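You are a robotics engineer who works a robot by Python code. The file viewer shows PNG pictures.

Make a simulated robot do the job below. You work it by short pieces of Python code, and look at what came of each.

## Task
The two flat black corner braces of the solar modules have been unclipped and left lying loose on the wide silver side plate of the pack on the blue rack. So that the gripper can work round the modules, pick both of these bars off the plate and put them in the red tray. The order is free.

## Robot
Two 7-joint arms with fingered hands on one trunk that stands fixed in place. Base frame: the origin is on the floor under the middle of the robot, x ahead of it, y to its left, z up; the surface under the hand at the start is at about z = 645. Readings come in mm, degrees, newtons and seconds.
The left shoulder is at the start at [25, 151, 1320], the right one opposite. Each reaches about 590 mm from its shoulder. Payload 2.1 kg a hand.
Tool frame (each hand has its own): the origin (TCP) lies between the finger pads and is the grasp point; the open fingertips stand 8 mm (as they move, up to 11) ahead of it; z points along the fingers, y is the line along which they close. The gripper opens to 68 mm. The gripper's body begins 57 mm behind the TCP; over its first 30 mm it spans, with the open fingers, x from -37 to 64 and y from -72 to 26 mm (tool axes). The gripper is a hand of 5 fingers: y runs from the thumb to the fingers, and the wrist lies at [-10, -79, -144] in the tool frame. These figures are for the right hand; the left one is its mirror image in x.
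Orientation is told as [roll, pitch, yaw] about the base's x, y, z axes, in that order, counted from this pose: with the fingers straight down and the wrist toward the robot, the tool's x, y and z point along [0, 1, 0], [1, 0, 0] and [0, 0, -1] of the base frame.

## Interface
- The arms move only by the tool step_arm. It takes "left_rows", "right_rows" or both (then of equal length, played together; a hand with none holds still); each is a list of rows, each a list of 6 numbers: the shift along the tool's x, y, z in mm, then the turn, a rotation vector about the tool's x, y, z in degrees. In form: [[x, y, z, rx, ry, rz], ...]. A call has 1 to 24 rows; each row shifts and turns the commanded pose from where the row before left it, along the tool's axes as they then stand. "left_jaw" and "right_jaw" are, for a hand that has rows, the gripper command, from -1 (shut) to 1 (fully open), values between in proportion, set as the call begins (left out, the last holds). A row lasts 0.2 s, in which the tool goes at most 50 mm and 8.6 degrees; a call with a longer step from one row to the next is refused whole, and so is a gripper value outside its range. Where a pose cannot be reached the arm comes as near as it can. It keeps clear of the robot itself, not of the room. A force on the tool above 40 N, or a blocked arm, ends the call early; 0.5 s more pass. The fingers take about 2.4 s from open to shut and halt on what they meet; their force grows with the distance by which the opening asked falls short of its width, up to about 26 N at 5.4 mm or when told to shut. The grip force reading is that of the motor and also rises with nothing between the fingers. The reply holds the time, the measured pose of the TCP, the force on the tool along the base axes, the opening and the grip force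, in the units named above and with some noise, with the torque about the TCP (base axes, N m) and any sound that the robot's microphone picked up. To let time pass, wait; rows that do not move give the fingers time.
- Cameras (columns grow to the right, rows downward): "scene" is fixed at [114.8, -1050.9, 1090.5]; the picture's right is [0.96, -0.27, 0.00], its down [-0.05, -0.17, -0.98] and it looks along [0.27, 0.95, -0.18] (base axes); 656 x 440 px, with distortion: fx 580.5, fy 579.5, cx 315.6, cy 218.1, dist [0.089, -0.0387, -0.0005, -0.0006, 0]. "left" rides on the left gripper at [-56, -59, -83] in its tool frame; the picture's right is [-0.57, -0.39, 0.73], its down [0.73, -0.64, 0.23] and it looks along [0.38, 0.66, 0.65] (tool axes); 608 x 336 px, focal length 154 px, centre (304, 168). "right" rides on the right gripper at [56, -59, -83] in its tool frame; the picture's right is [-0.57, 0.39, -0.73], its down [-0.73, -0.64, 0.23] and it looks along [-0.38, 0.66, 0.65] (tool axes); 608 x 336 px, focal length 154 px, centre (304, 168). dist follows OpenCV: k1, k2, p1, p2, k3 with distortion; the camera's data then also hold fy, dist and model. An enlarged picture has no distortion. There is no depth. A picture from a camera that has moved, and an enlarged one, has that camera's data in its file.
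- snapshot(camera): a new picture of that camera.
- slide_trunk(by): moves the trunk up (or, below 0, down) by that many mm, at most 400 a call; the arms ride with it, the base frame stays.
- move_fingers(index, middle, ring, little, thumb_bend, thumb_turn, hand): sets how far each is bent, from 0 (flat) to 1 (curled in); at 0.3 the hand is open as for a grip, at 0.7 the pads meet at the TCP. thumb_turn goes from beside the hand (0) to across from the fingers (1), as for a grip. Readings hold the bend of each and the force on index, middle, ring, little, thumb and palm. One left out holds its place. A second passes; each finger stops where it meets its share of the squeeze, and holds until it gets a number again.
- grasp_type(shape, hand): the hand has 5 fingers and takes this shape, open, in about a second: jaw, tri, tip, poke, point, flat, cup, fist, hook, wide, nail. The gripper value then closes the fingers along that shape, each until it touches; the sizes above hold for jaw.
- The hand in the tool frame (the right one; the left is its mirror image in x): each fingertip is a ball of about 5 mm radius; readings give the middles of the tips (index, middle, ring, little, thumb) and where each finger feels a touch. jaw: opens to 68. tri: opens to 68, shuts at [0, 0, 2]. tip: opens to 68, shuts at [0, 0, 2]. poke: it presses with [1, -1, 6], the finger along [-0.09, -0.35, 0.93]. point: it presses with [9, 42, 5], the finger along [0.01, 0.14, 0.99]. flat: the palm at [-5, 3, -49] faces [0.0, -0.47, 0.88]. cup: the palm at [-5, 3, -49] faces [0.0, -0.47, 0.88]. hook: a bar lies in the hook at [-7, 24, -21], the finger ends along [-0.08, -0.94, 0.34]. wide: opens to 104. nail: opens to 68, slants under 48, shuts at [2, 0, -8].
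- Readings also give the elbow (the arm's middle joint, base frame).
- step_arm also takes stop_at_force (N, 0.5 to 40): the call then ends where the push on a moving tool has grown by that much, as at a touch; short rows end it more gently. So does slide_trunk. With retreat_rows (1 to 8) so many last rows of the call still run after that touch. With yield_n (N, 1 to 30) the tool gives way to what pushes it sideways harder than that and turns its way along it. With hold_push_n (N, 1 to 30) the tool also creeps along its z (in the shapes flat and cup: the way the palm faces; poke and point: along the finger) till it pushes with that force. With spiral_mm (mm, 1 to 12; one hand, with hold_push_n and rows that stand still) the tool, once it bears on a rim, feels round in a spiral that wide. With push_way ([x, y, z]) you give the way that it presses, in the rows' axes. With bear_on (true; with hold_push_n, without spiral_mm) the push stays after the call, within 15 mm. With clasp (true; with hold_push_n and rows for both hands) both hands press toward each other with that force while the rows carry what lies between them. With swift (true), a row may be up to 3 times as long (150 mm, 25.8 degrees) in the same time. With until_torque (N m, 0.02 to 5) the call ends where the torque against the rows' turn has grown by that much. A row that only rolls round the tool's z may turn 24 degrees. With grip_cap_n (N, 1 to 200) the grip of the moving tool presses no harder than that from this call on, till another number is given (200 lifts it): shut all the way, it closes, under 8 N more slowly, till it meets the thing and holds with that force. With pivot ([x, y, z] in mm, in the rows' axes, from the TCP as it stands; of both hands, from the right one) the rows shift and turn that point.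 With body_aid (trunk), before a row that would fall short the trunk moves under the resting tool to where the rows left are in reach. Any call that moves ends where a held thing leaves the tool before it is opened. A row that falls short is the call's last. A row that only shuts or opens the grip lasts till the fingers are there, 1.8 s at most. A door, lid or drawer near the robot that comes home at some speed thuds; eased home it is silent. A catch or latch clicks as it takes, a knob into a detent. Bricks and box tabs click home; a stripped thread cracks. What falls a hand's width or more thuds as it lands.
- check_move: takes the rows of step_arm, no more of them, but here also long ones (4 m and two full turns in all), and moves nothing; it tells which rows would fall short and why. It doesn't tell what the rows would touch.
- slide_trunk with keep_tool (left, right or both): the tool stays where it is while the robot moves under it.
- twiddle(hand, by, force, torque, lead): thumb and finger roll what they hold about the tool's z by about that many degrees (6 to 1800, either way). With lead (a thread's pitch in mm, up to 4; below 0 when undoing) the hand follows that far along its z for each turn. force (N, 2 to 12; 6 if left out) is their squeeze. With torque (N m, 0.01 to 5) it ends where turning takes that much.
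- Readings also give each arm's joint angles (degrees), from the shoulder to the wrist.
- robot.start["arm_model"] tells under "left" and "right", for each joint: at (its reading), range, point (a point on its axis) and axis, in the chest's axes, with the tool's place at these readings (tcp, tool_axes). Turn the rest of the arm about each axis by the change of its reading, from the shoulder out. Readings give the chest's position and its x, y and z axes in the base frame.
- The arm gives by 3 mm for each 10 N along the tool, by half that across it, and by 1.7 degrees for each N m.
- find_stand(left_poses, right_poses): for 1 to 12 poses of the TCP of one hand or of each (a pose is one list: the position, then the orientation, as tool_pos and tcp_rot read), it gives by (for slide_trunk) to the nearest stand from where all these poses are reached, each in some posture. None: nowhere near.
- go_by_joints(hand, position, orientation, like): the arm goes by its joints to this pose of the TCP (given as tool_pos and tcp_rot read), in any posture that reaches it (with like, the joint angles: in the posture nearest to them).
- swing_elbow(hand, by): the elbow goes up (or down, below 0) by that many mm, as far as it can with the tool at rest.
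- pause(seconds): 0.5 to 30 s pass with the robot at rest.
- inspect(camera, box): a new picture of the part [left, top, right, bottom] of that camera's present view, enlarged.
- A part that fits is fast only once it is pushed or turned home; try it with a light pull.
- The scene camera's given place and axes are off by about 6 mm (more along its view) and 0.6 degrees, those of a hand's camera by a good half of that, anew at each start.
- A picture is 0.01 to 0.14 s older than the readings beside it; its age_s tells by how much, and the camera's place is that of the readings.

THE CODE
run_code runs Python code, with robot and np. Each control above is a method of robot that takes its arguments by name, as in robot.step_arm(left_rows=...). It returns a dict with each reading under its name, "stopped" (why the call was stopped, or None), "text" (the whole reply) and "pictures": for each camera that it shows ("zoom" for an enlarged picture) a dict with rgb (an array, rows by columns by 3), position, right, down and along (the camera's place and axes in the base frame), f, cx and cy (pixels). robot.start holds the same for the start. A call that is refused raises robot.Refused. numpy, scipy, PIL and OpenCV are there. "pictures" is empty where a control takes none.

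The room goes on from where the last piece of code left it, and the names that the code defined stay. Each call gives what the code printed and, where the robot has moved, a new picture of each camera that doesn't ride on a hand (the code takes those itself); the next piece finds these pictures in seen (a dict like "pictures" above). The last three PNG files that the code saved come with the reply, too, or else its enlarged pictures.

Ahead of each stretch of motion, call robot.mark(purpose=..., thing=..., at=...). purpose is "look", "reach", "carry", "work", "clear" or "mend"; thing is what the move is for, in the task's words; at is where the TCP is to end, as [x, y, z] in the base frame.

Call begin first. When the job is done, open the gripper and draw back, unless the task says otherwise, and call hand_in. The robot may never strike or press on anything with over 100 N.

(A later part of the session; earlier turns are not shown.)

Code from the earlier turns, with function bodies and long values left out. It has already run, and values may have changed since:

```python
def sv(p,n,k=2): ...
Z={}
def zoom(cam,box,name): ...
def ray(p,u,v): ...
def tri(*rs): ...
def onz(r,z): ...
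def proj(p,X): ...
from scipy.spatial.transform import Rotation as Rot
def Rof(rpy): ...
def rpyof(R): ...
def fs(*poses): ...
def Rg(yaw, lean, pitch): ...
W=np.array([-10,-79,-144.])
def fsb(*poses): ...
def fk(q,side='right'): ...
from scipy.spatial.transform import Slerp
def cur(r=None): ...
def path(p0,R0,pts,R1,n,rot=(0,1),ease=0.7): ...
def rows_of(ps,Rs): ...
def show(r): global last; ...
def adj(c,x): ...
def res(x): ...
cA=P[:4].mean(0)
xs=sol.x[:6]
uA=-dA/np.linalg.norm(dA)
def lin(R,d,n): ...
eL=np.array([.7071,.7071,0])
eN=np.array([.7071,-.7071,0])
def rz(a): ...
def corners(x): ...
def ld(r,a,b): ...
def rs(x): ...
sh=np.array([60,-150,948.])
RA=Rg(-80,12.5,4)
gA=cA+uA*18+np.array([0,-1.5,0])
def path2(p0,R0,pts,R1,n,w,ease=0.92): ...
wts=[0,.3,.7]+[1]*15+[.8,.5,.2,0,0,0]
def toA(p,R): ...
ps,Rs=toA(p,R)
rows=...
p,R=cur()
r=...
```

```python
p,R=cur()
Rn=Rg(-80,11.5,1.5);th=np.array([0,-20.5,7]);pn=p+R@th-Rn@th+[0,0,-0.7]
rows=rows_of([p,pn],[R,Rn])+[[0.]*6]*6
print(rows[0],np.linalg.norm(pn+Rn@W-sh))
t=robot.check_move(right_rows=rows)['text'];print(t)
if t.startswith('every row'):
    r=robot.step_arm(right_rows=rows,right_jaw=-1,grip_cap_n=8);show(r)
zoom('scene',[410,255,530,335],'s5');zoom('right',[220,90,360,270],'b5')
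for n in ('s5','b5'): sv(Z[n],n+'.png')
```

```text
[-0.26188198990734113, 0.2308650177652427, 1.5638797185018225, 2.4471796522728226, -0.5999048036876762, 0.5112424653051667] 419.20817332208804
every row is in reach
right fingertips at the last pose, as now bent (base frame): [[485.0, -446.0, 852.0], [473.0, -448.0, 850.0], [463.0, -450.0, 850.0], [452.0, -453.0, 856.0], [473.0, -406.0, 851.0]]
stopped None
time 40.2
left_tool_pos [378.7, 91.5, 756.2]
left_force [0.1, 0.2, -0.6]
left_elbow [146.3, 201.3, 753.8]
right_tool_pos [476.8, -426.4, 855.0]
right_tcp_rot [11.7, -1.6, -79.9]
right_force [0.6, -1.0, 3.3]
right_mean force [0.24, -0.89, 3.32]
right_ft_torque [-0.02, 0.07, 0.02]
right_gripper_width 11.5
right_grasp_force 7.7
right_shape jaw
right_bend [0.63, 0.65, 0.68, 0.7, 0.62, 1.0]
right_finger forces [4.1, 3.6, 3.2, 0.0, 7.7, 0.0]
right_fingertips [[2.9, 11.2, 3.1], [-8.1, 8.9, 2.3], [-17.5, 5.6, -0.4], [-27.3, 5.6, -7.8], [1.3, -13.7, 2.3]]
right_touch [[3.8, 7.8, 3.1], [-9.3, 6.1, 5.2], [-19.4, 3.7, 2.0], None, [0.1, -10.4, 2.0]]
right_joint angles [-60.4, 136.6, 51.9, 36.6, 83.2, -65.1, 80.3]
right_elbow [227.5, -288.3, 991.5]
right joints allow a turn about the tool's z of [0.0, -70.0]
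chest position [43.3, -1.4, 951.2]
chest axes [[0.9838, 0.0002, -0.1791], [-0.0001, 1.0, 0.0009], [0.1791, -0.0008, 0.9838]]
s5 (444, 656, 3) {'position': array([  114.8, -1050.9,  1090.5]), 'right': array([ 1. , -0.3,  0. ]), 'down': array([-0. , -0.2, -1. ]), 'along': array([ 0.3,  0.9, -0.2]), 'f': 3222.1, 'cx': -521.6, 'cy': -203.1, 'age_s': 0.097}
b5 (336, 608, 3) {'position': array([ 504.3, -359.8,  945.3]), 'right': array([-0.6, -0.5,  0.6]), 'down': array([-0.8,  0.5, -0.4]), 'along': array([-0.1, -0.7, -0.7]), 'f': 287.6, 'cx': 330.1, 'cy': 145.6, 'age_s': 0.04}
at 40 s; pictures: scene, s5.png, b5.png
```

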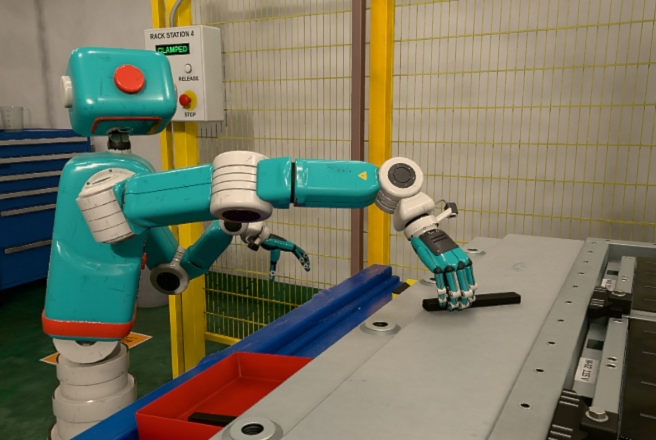

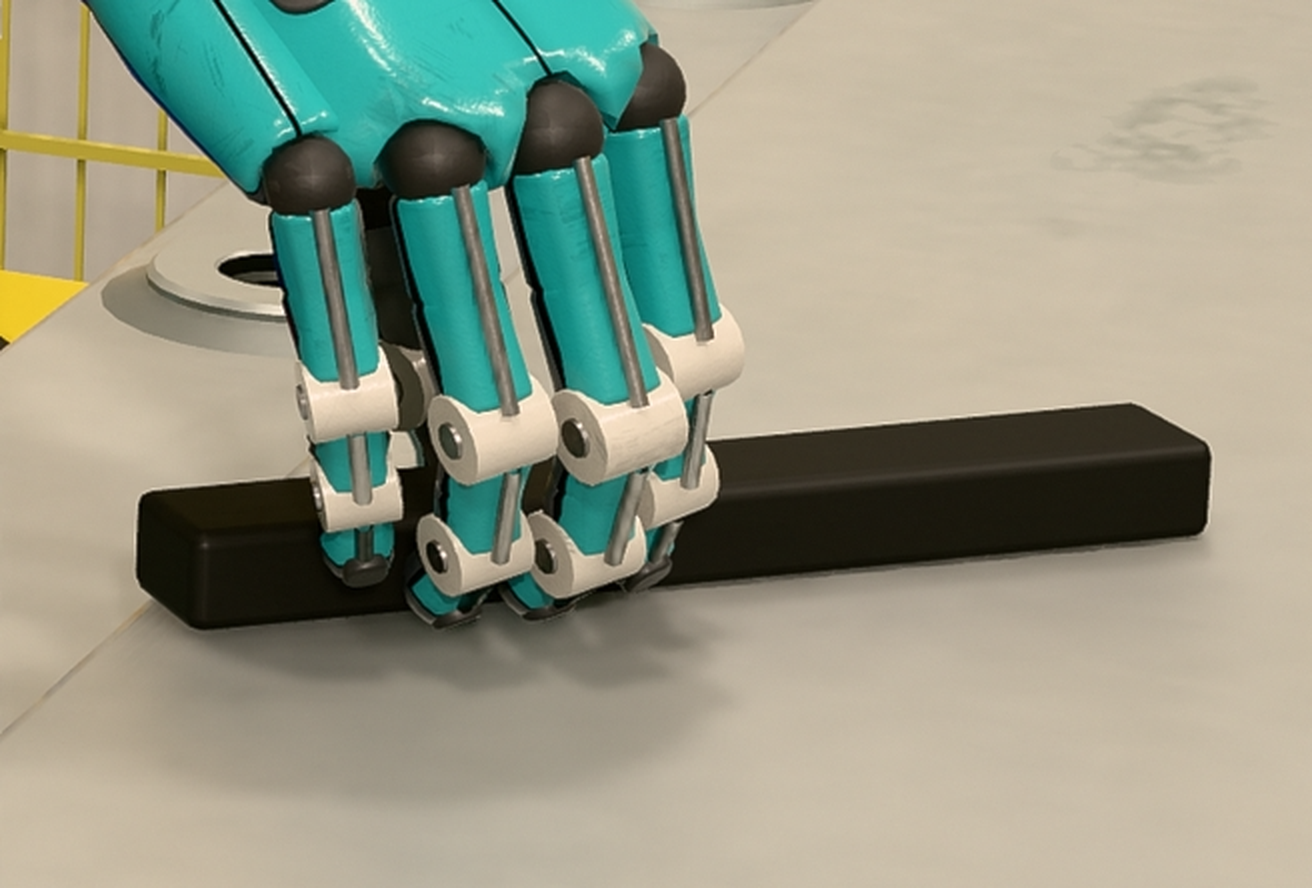

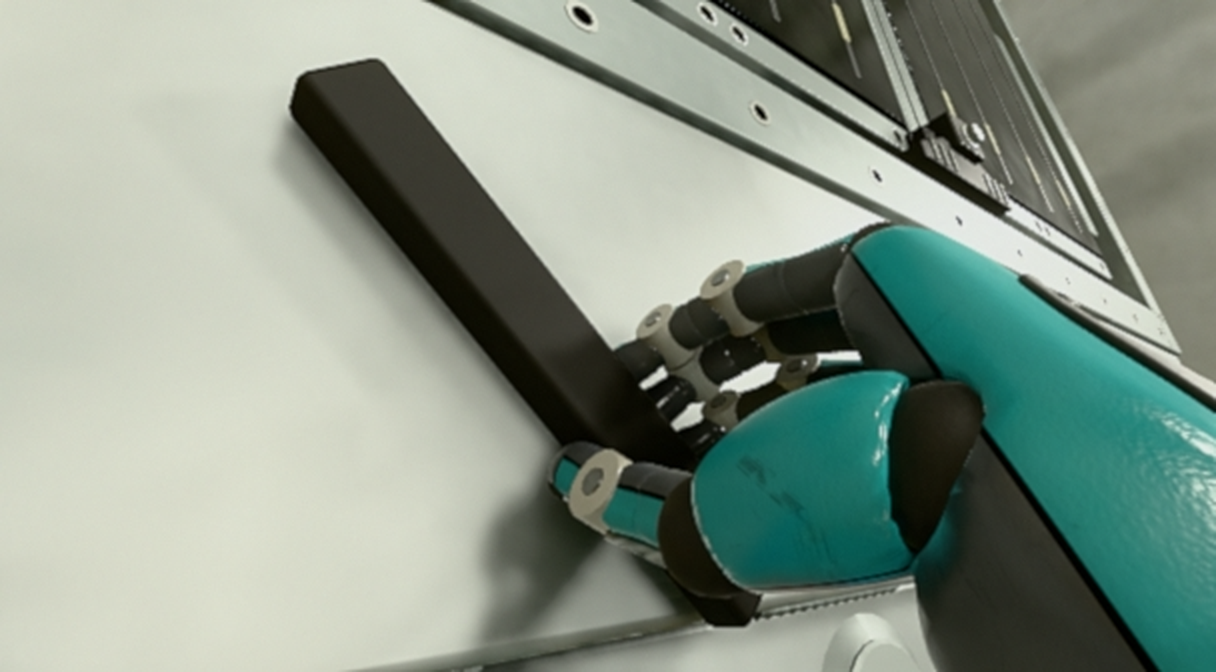

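```python
p,R=cur();pgA,RgA=p.copy(),R.copy();Z['b5_grip']=Z['b5']
cs=adj(Z['s5'],xs);Q=np.array([onz(ray(cs,u/2,v/2),856.6) for u,v in [(138,492),(194,542),(1135,401),(1212,445)]]);print(Q,Q.mean(0))
q1=p+[-22,6,32]
rows=rows_of(*path(p,R,[p+[-3,1,22],q1],R,5,ease=0.7))
t=robot.check_move(right_rows=rows)['text'];print(t)
if t.startswith('every row'):
    robot.mark(purpose='carry',thing='farther black corner brace to the red tray',at=[253,-279,683])
    r=robot.step_arm(right_rows=rows);show(r)
zoom('scene',[395,230,515,310],'s6');zoom('right',[220,90,360,270],'b6')
for n in ('s6','b6'): sv(Z[n],n+'.png')
```

```text
[[ 432.2 -414.9  856.6]
 [ 430.5 -432.3  856.6]
 [ 557.9 -419.   856.6]
 [ 556.6 -435.8  856.6]] [ 494.3 -425.5  856.6]
every row is in reach
right fingertips at the last pose, as now bent (base frame): [[460.0, -431.0, 883.0], [449.0, -431.0, 882.0], [438.0, -430.0, 882.0], [427.0, -432.0, 888.0], [454.0, -408.0, 883.0]]
stopped None
time 42.1
left_tool_pos [378.8, 91.3, 756.3]
left_force [-0.3, 0.0, 0.3]
left_elbow [146.3, 201.3, 753.8]
right_tool_pos [455.1, -419.8, 885.6]
right_tcp_rot [11.7, -1.5, -80.0]
right_force [0.4, 0.8, 0.1]
right_ft_torque [0.02, 0.02, 0.01]
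right_gripper_width 11.5
right_grasp_force 5.7
right_shape jaw
right_bend [0.64, 0.65, 0.68, 0.7, 0.61, 1.0]
right_finger forces [2.9, 1.5, 1.4, 0.1, 5.9, 0.2]
right_fingertips [[4.3, 9.5, 1.9], [-6.6, 8.6, 2.8], [-18.7, 6.4, -0.5], [-27.3, 5.6, -7.8], [-0.2, -14.2, 2.2]]
right_touch [[3.3, 6.8, 1.9], [-6.5, 5.6, 3.1], [-18.0, 4.2, -0.4], None, [-0.4, -10.9, 2.6]]
right_joint angles [-47.8, 129.3, 48.8, 54.2, 78.1, -71.8, 86.2]
right_elbow [195.3, -310.0, 1014.9]
right joints allow a turn about the tool's z of [20.0, -90.0]
chest position [43.6, -2.0, 951.1]
chest axes [[0.9838, 0.0002, -0.1794], [0.0, 1.0, 0.0014], [0.1794, -0.0014, 0.9838]]
s6 (444, 656, 3) {'position': array([  114.8, -1050.9,  1090.5]), 'right': array([ 1. , -0.3,  0. ]), 'down': array([-0. , -0.2, -1. ]), 'along': array([ 0.3,  0.9, -0.2]), 'f': 3215.4, 'cx': -438.6, 'cy': -65.1, 'age_s': 0.041}
b6 (336, 608, 3) {'position': array([ 482. , -353.7,  975. ]), 'right': array([-0.6, -0.5,  0.6]), 'down': array([-0.8,  0.5, -0.4]), 'along': array([-0.1, -0.7, -0.7]), 'f': 287.6, 'cx': 330.1, 'cy': 145.6, 'age_s': 0.017}
at 42 s; pictures: scene, s6.png, b6.png
```

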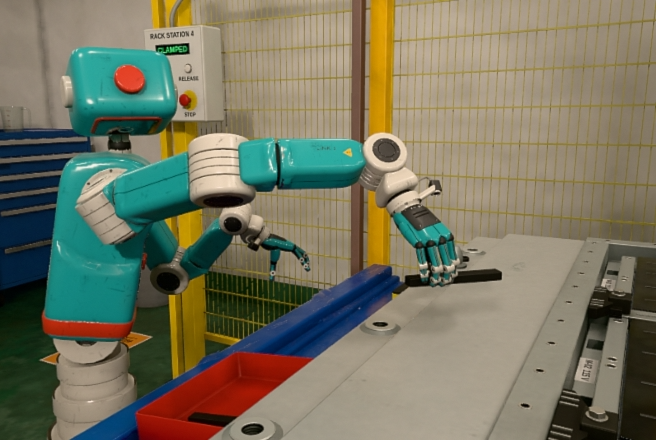

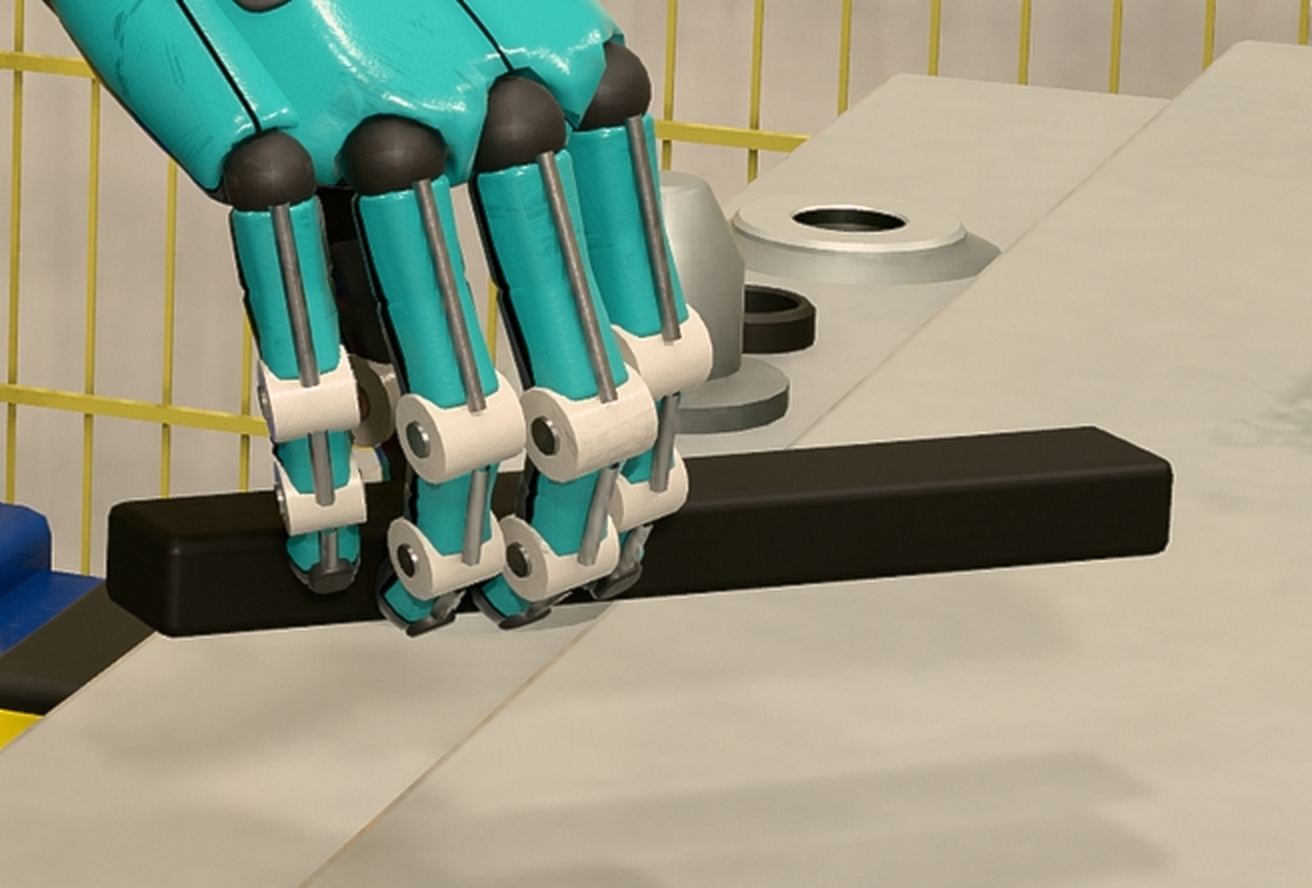

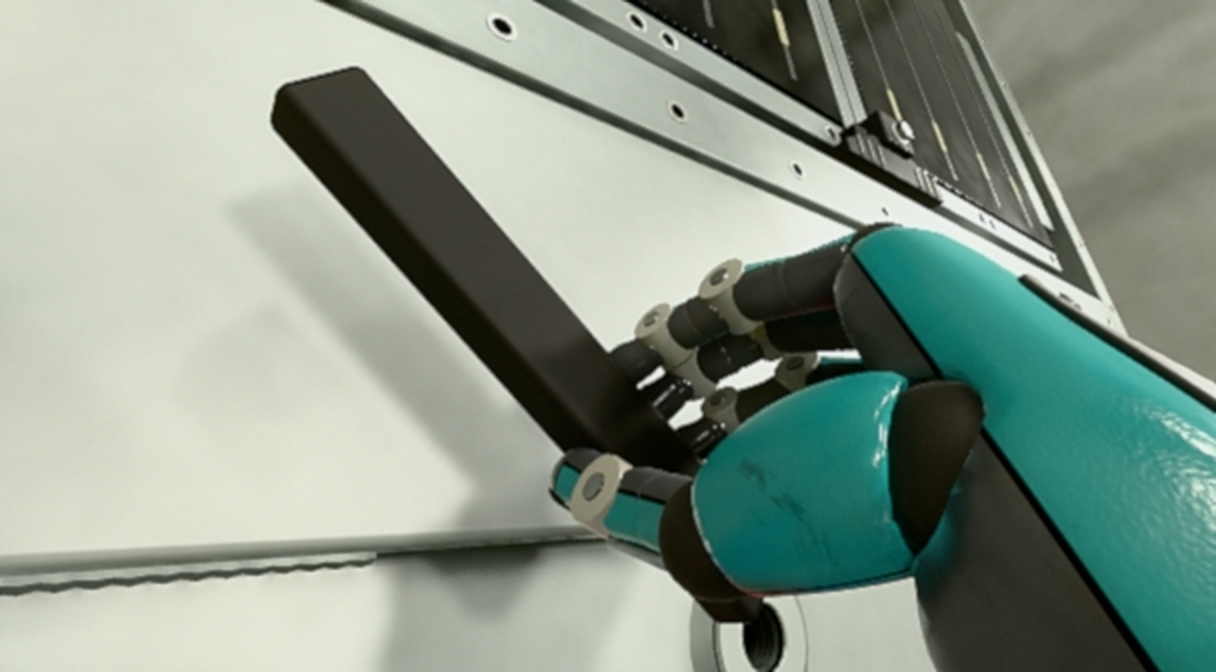

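```python
p,R=cur()
tc2=np.array([219.6,-289.6,672.3])
M=Rot.from_rotvec(-eL*6.9,degrees=True).as_matrix()@rz(115);RpA=M@RgA
bc=RgA.T@(np.array([494.3,-425.5,846])-pgA)
gp=tc2+eL*36-RpA@bc;print(gp)
g=gp+[0,0,7]
ends=[RgA.T@(np.r_[q[:2],846]-pgA) for q in Q]
print([np.array([(gp+RpA@e-tc2)@eL,(gp+RpA@e-tc2)@eN]) for e in ends])
ps,Rs=path2(p,R,[[380,-395,900],[g[0]+12,g[1]-35,895],g+[0,0,70],g],RpA,24,[.3,.7]+[1]*14+[.8,.6,.3,.1,0,0,0,0])
rows=rows_of(ps,Rs)
t=robot.check_move(right_rows=rows)['text'];mx=np.linalg.norm(np.array(rows)[:,3:],axis=1).max();print(t,mx)
ok=all(((a+b@e)@eN<510 or (a+b@e)[2]>860) for a,b in zip(ps,Rs) for e in ends);print(ok,(g+RpA@W)@eN,g+RpA@np.array([56,-59,-83]))
if t.startswith('every row') and ok and mx<8.6:
    robot.mark(purpose='carry',thing='farther black corner brace to the red tray',at=[float(x) for x in gp])
    r=robot.step_arm(right_rows=rows);last=r
    print(r['stopped'],r['right_tool_pos'],r['right_force'],r['right_finger forces'],r['right_gripper_width'])
    if not r['stopped'] and r['right_force'][2]<2 and r['right_gripper_width']>8:
        p,R=cur();r=robot.step_arm(right_rows=lin(R,[0,0,gp[2]-1.5-p[2]],5),stop_at_force=2.5)
    show(r)
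    R2=robot.snapshot(camera='right')['pictures']['right'];sv(R2,'r.png');zoom('scene',[120,300,330,440],'t1');sv(Z['t1'],'t1.png')
```

```text
[ 252.4 -278.8  683.2]
[array([ 4.8, 54.3]), array([20.5, 61.8]), array([ 51.7, -61.5]), array([ 67. , -54.6])]
every row is in reach
right fingertips at the last pose, as now bent (base frame): [[258.0, -270.0, 689.0], [264.0, -280.0, 687.0], [269.0, -290.0, 689.0], [274.0, -300.0, 696.0], [241.0, -288.0, 687.0]] 6.859440880320143
True 383.1736402550285 [ 172.7 -275.6  774.8]
None [253.1, -280.5, 689.5] [-0.9, -0.6, 0.3] [2.8, 0.7, 1.6, 0.3, 5.3, 0.0] 11.6
stopped stopped in row 5 (right hand): the force on the tool changed by as much as was asked; the commanded pose now lies on the row's line, as far along as the tool got
time 49.7
left_tool_pos [378.7, 91.3, 756.3]
left_force [-0.1, 0.3, -0.3]
left_elbow [148.1, 198.2, 751.5]
right_tool_pos [253.7, -280.7, 684.6]
right_tcp_rot [5.2, -3.0, 35.2]
right_force [0.1, 0.2, 0.3]
right_ft_torque [0.03, -0.02, 0.0]
right_gripper_width 12.5
right_grasp_force 6.6
right_shape jaw
right_bend [0.65, 0.66, 0.69, 0.7, 0.6, 1.0]
right_finger forces [4.1, 1.1, 1.6, 0.1, 6.8, 0.1]
right_fingertips [[3.7, 10.1, 2.7], [-8.4, 9.2, 2.0], [-18.7, 6.4, -0.5], [-27.3, 5.6, -7.8], [-0.2, -14.2, 2.2]]
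right_touch [[5.7, 7.3, 2.3], [-7.9, 5.1, 2.3], [-18.2, 4.5, 0.8], None, [-1.0, -11.8, 1.5]]
right_joint angles [-20.7, 39.9, 35.3, 115.1, 80.0, -74.2, -42.6]
right_elbow [-4.1, -301.2, 799.7]
right joints allow a turn about the tool's z of [310.0, -170.0]
chest position [42.5, -0.8, 950.8]
chest axes [[0.984, 0.0002, -0.1782], [0.0, 1.0, 0.0013], [0.1782, -0.0012, 0.984]]
t1 (444, 656, 3) {'position': array([  114.8, -1050.9,  1090.5]), 'right': array([ 1. , -0.3,  0. ]), 'down': array([-0. , -0.2, -1. ]), 'along': array([ 0.3,  0.9, -0.2]), 'f': 1832.6, 'cx': 610.6, 'cy': -253.3, 'age_s': 0.051}
at 50 s; pictures: scene, r.png, t1.png
```

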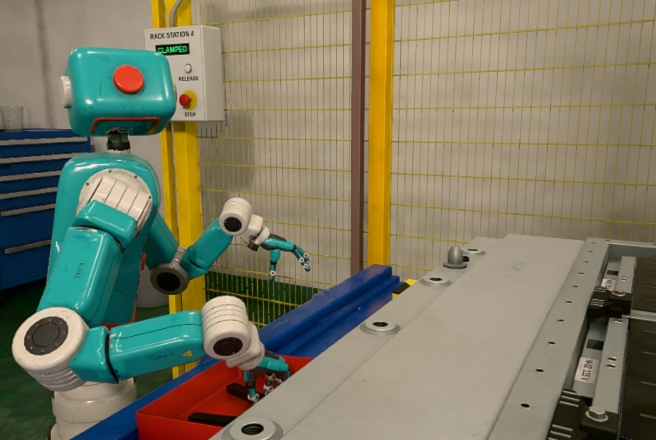

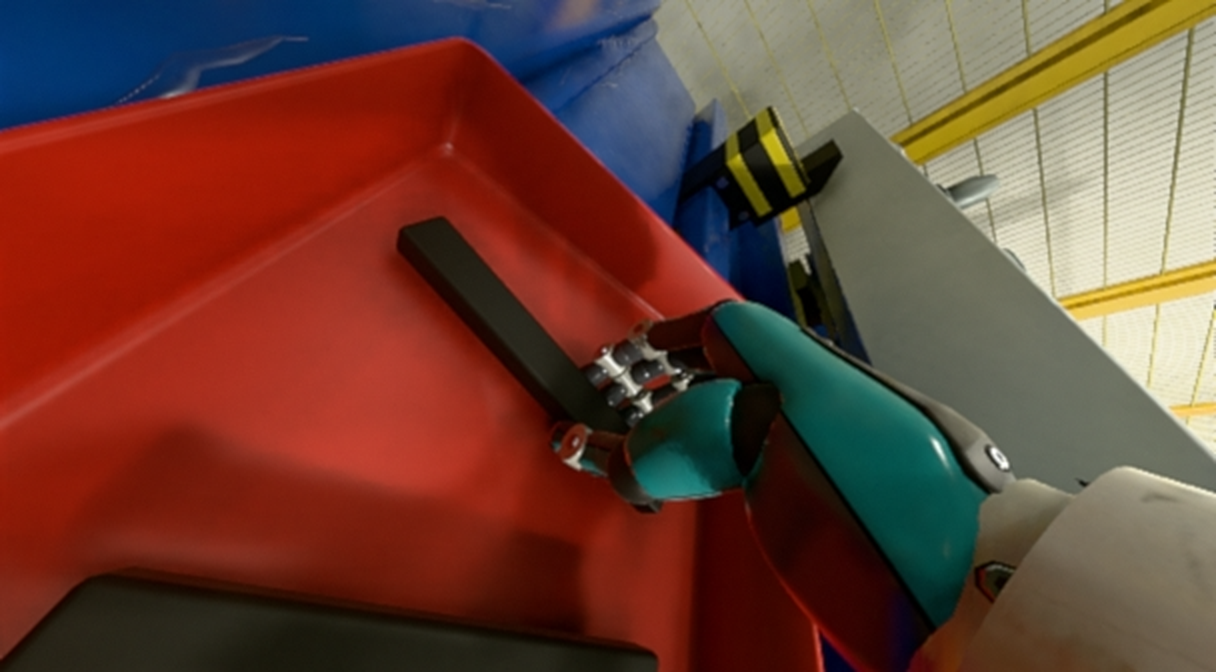

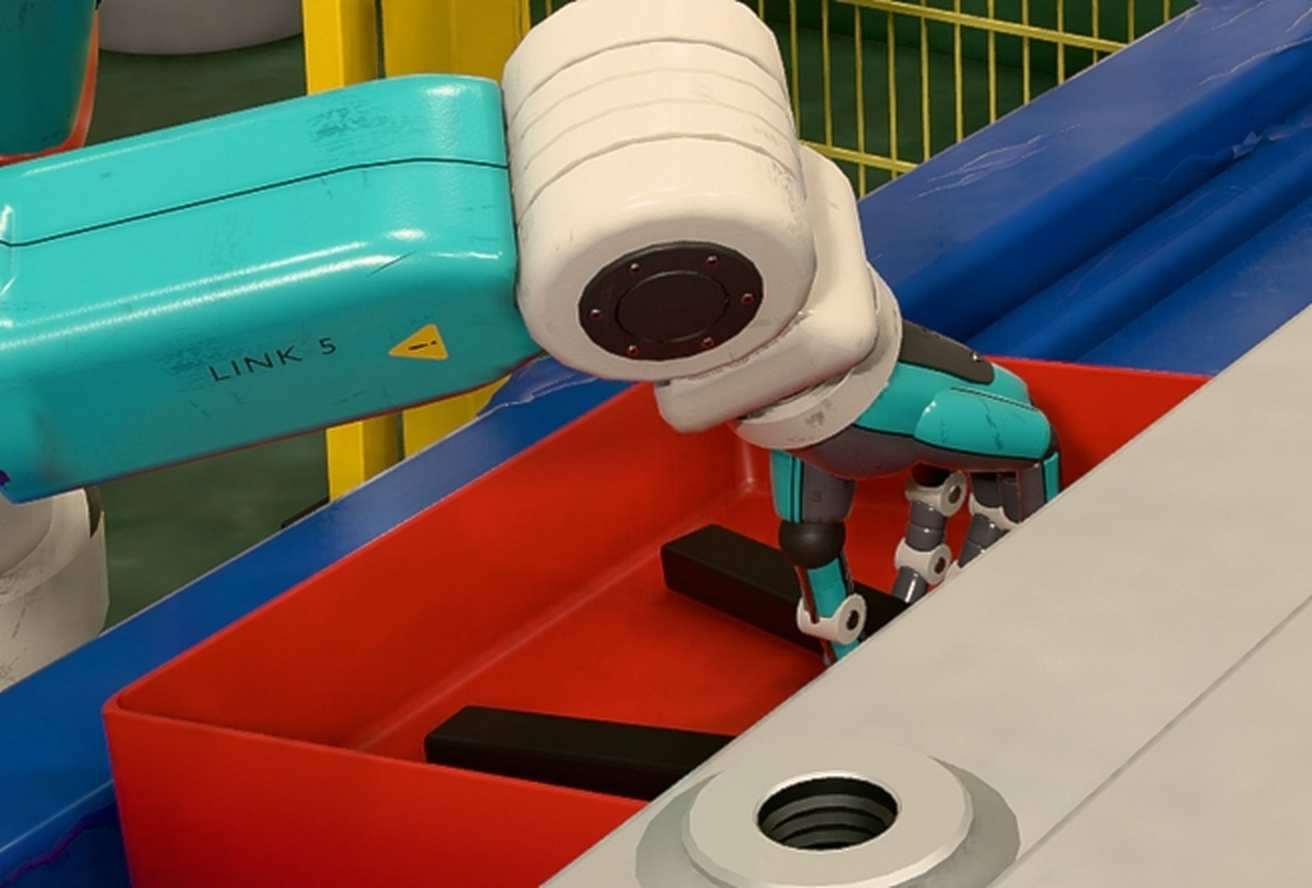

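```python
p,R=cur()
e=np.array([225,-335,880.])
t=robot.check_move(right_rows=rows_of(*path(p,R,[p+[0,0,100],e],R,9,ease=0.9)))['text'];print(t)
robot.mark(purpose='clear',thing='farther black corner brace in the red tray',at=[float(x) for x in e])
r=robot.step_arm(right_rows=lin(R,[0,0,1],2),right_jaw=-0.05);last=r
print(r['stopped'],r['right_gripper_width'],r['right_finger forces'])
if t.startswith('every row') and r['right_gripper_width']>24:
    p,R=cur();r=robot.step_arm(right_rows=rows_of(*path(p,R,[p+[0,0,100],e],R,9,ease=0.9)),right_jaw=1);show(r)
R2=robot.snapshot(camera='right')['pictures']['right'];sv(R2,'r.png');zoom('scene',[120,320,330,440],'t2')
```

```text
every row is in reach
right fingertips at the last pose, as now bent (base frame): [[229.0, -324.0, 879.0], [235.0, -334.0, 878.0], [240.0, -343.0, 879.0], [245.0, -353.0, 886.0], [212.0, -341.0, 877.0]]
None 31.9 [0.1, 0.1, 0.1, 0.0, 0.0, 0.0]
stopped None
time 53.2
left_tool_pos [378.6, 91.4, 756.2]
left_force [0.2, -0.3, 0.6]
left_elbow [148.2, 202.8, 753.8]
right_tool_pos [224.5, -333.6, 879.4]
right_tcp_rot [5.2, -3.0, 35.3]
right_force [-0.2, 0.7, 0.6]
right_ft_torque [-0.03, -0.01, 0.0]
right_gripper_width 64.8
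right_grasp_force 0.0
right_shape jaw
right_bend [0.3, 0.3, 0.29, 0.32, 0.33, 0.98]
right_finger forces [0.1, 0.0, 0.1, 0.1, 0.0, 0.1]
right_fingertips [[4.7, 38.2, 2.4], [-8.1, 38.8, 2.2], [-19.1, 39.0, -0.4], [-28.2, 37.6, -12.9], [-0.2, -38.7, 0.8]]
right_joint angles [-21.4, 63.1, 76.8, 111.0, 108.9, -104.5, -25.2]
right_elbow [22.4, -355.8, 877.6]
right joints allow a turn about the tool's z of [100.0, -50.0]
chest position [43.9, -1.8, 950.1]
chest axes [[0.9839, 0.0003, -0.1787], [0.0, 1.0, 0.0017], [0.1787, -0.0016, 0.9839]]
t2 (444, 656, 3) {'position': array([  114.8, -1050.9,  1090.5]), 'right': array([ 1. , -0.3,  0. ]), 'down': array([-0. , -0.2, -1. ]), 'along': array([ 0.3,  0.9, -0.2]), 'f': 1834.1, 'cx': 610.5, 'cy': -272.5, 'age_s': 0.053}
at 53 s; pictures: scene, r.png, t2.png
```

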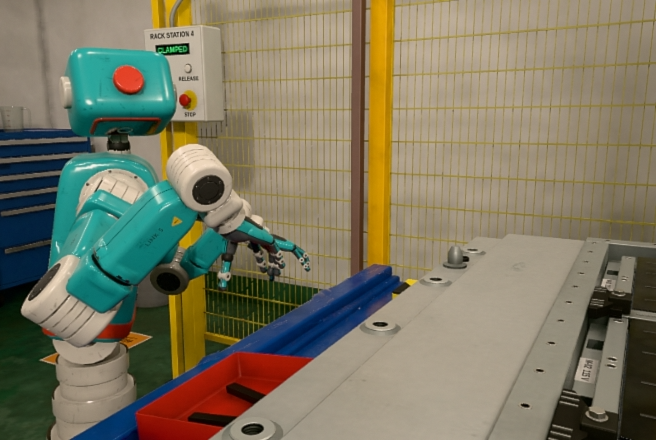

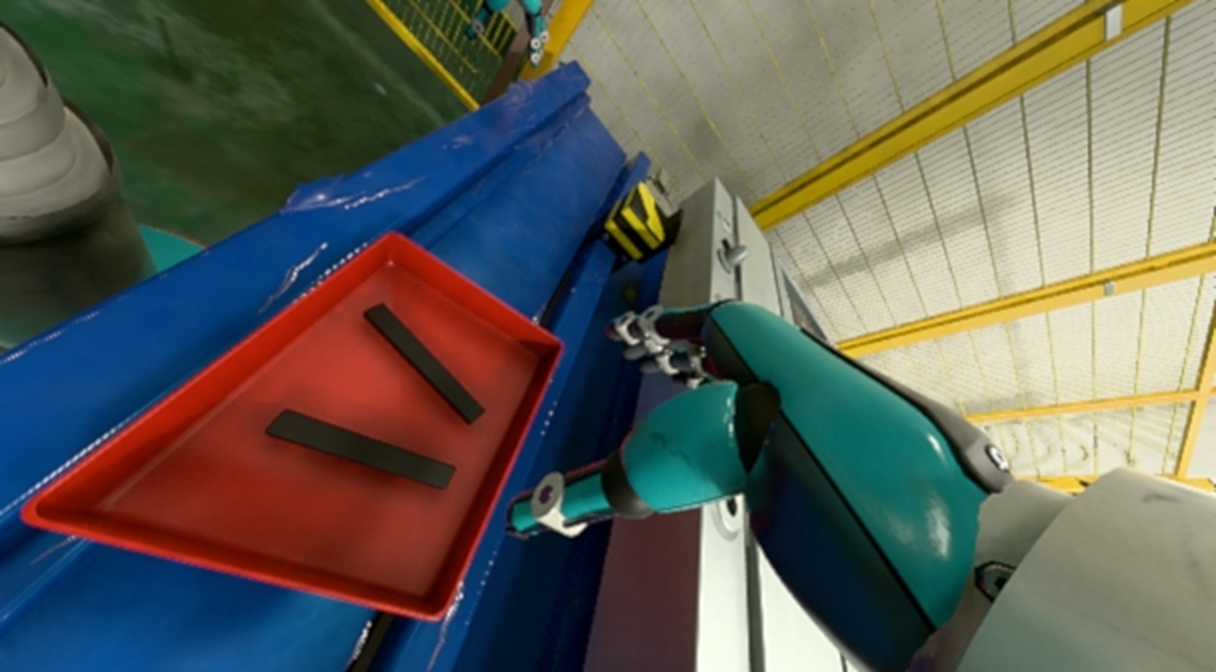

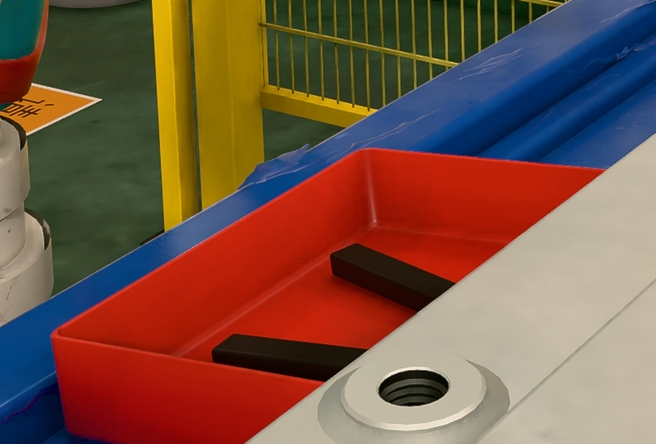

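Request:
hand_in()

```text
Handed in.
```

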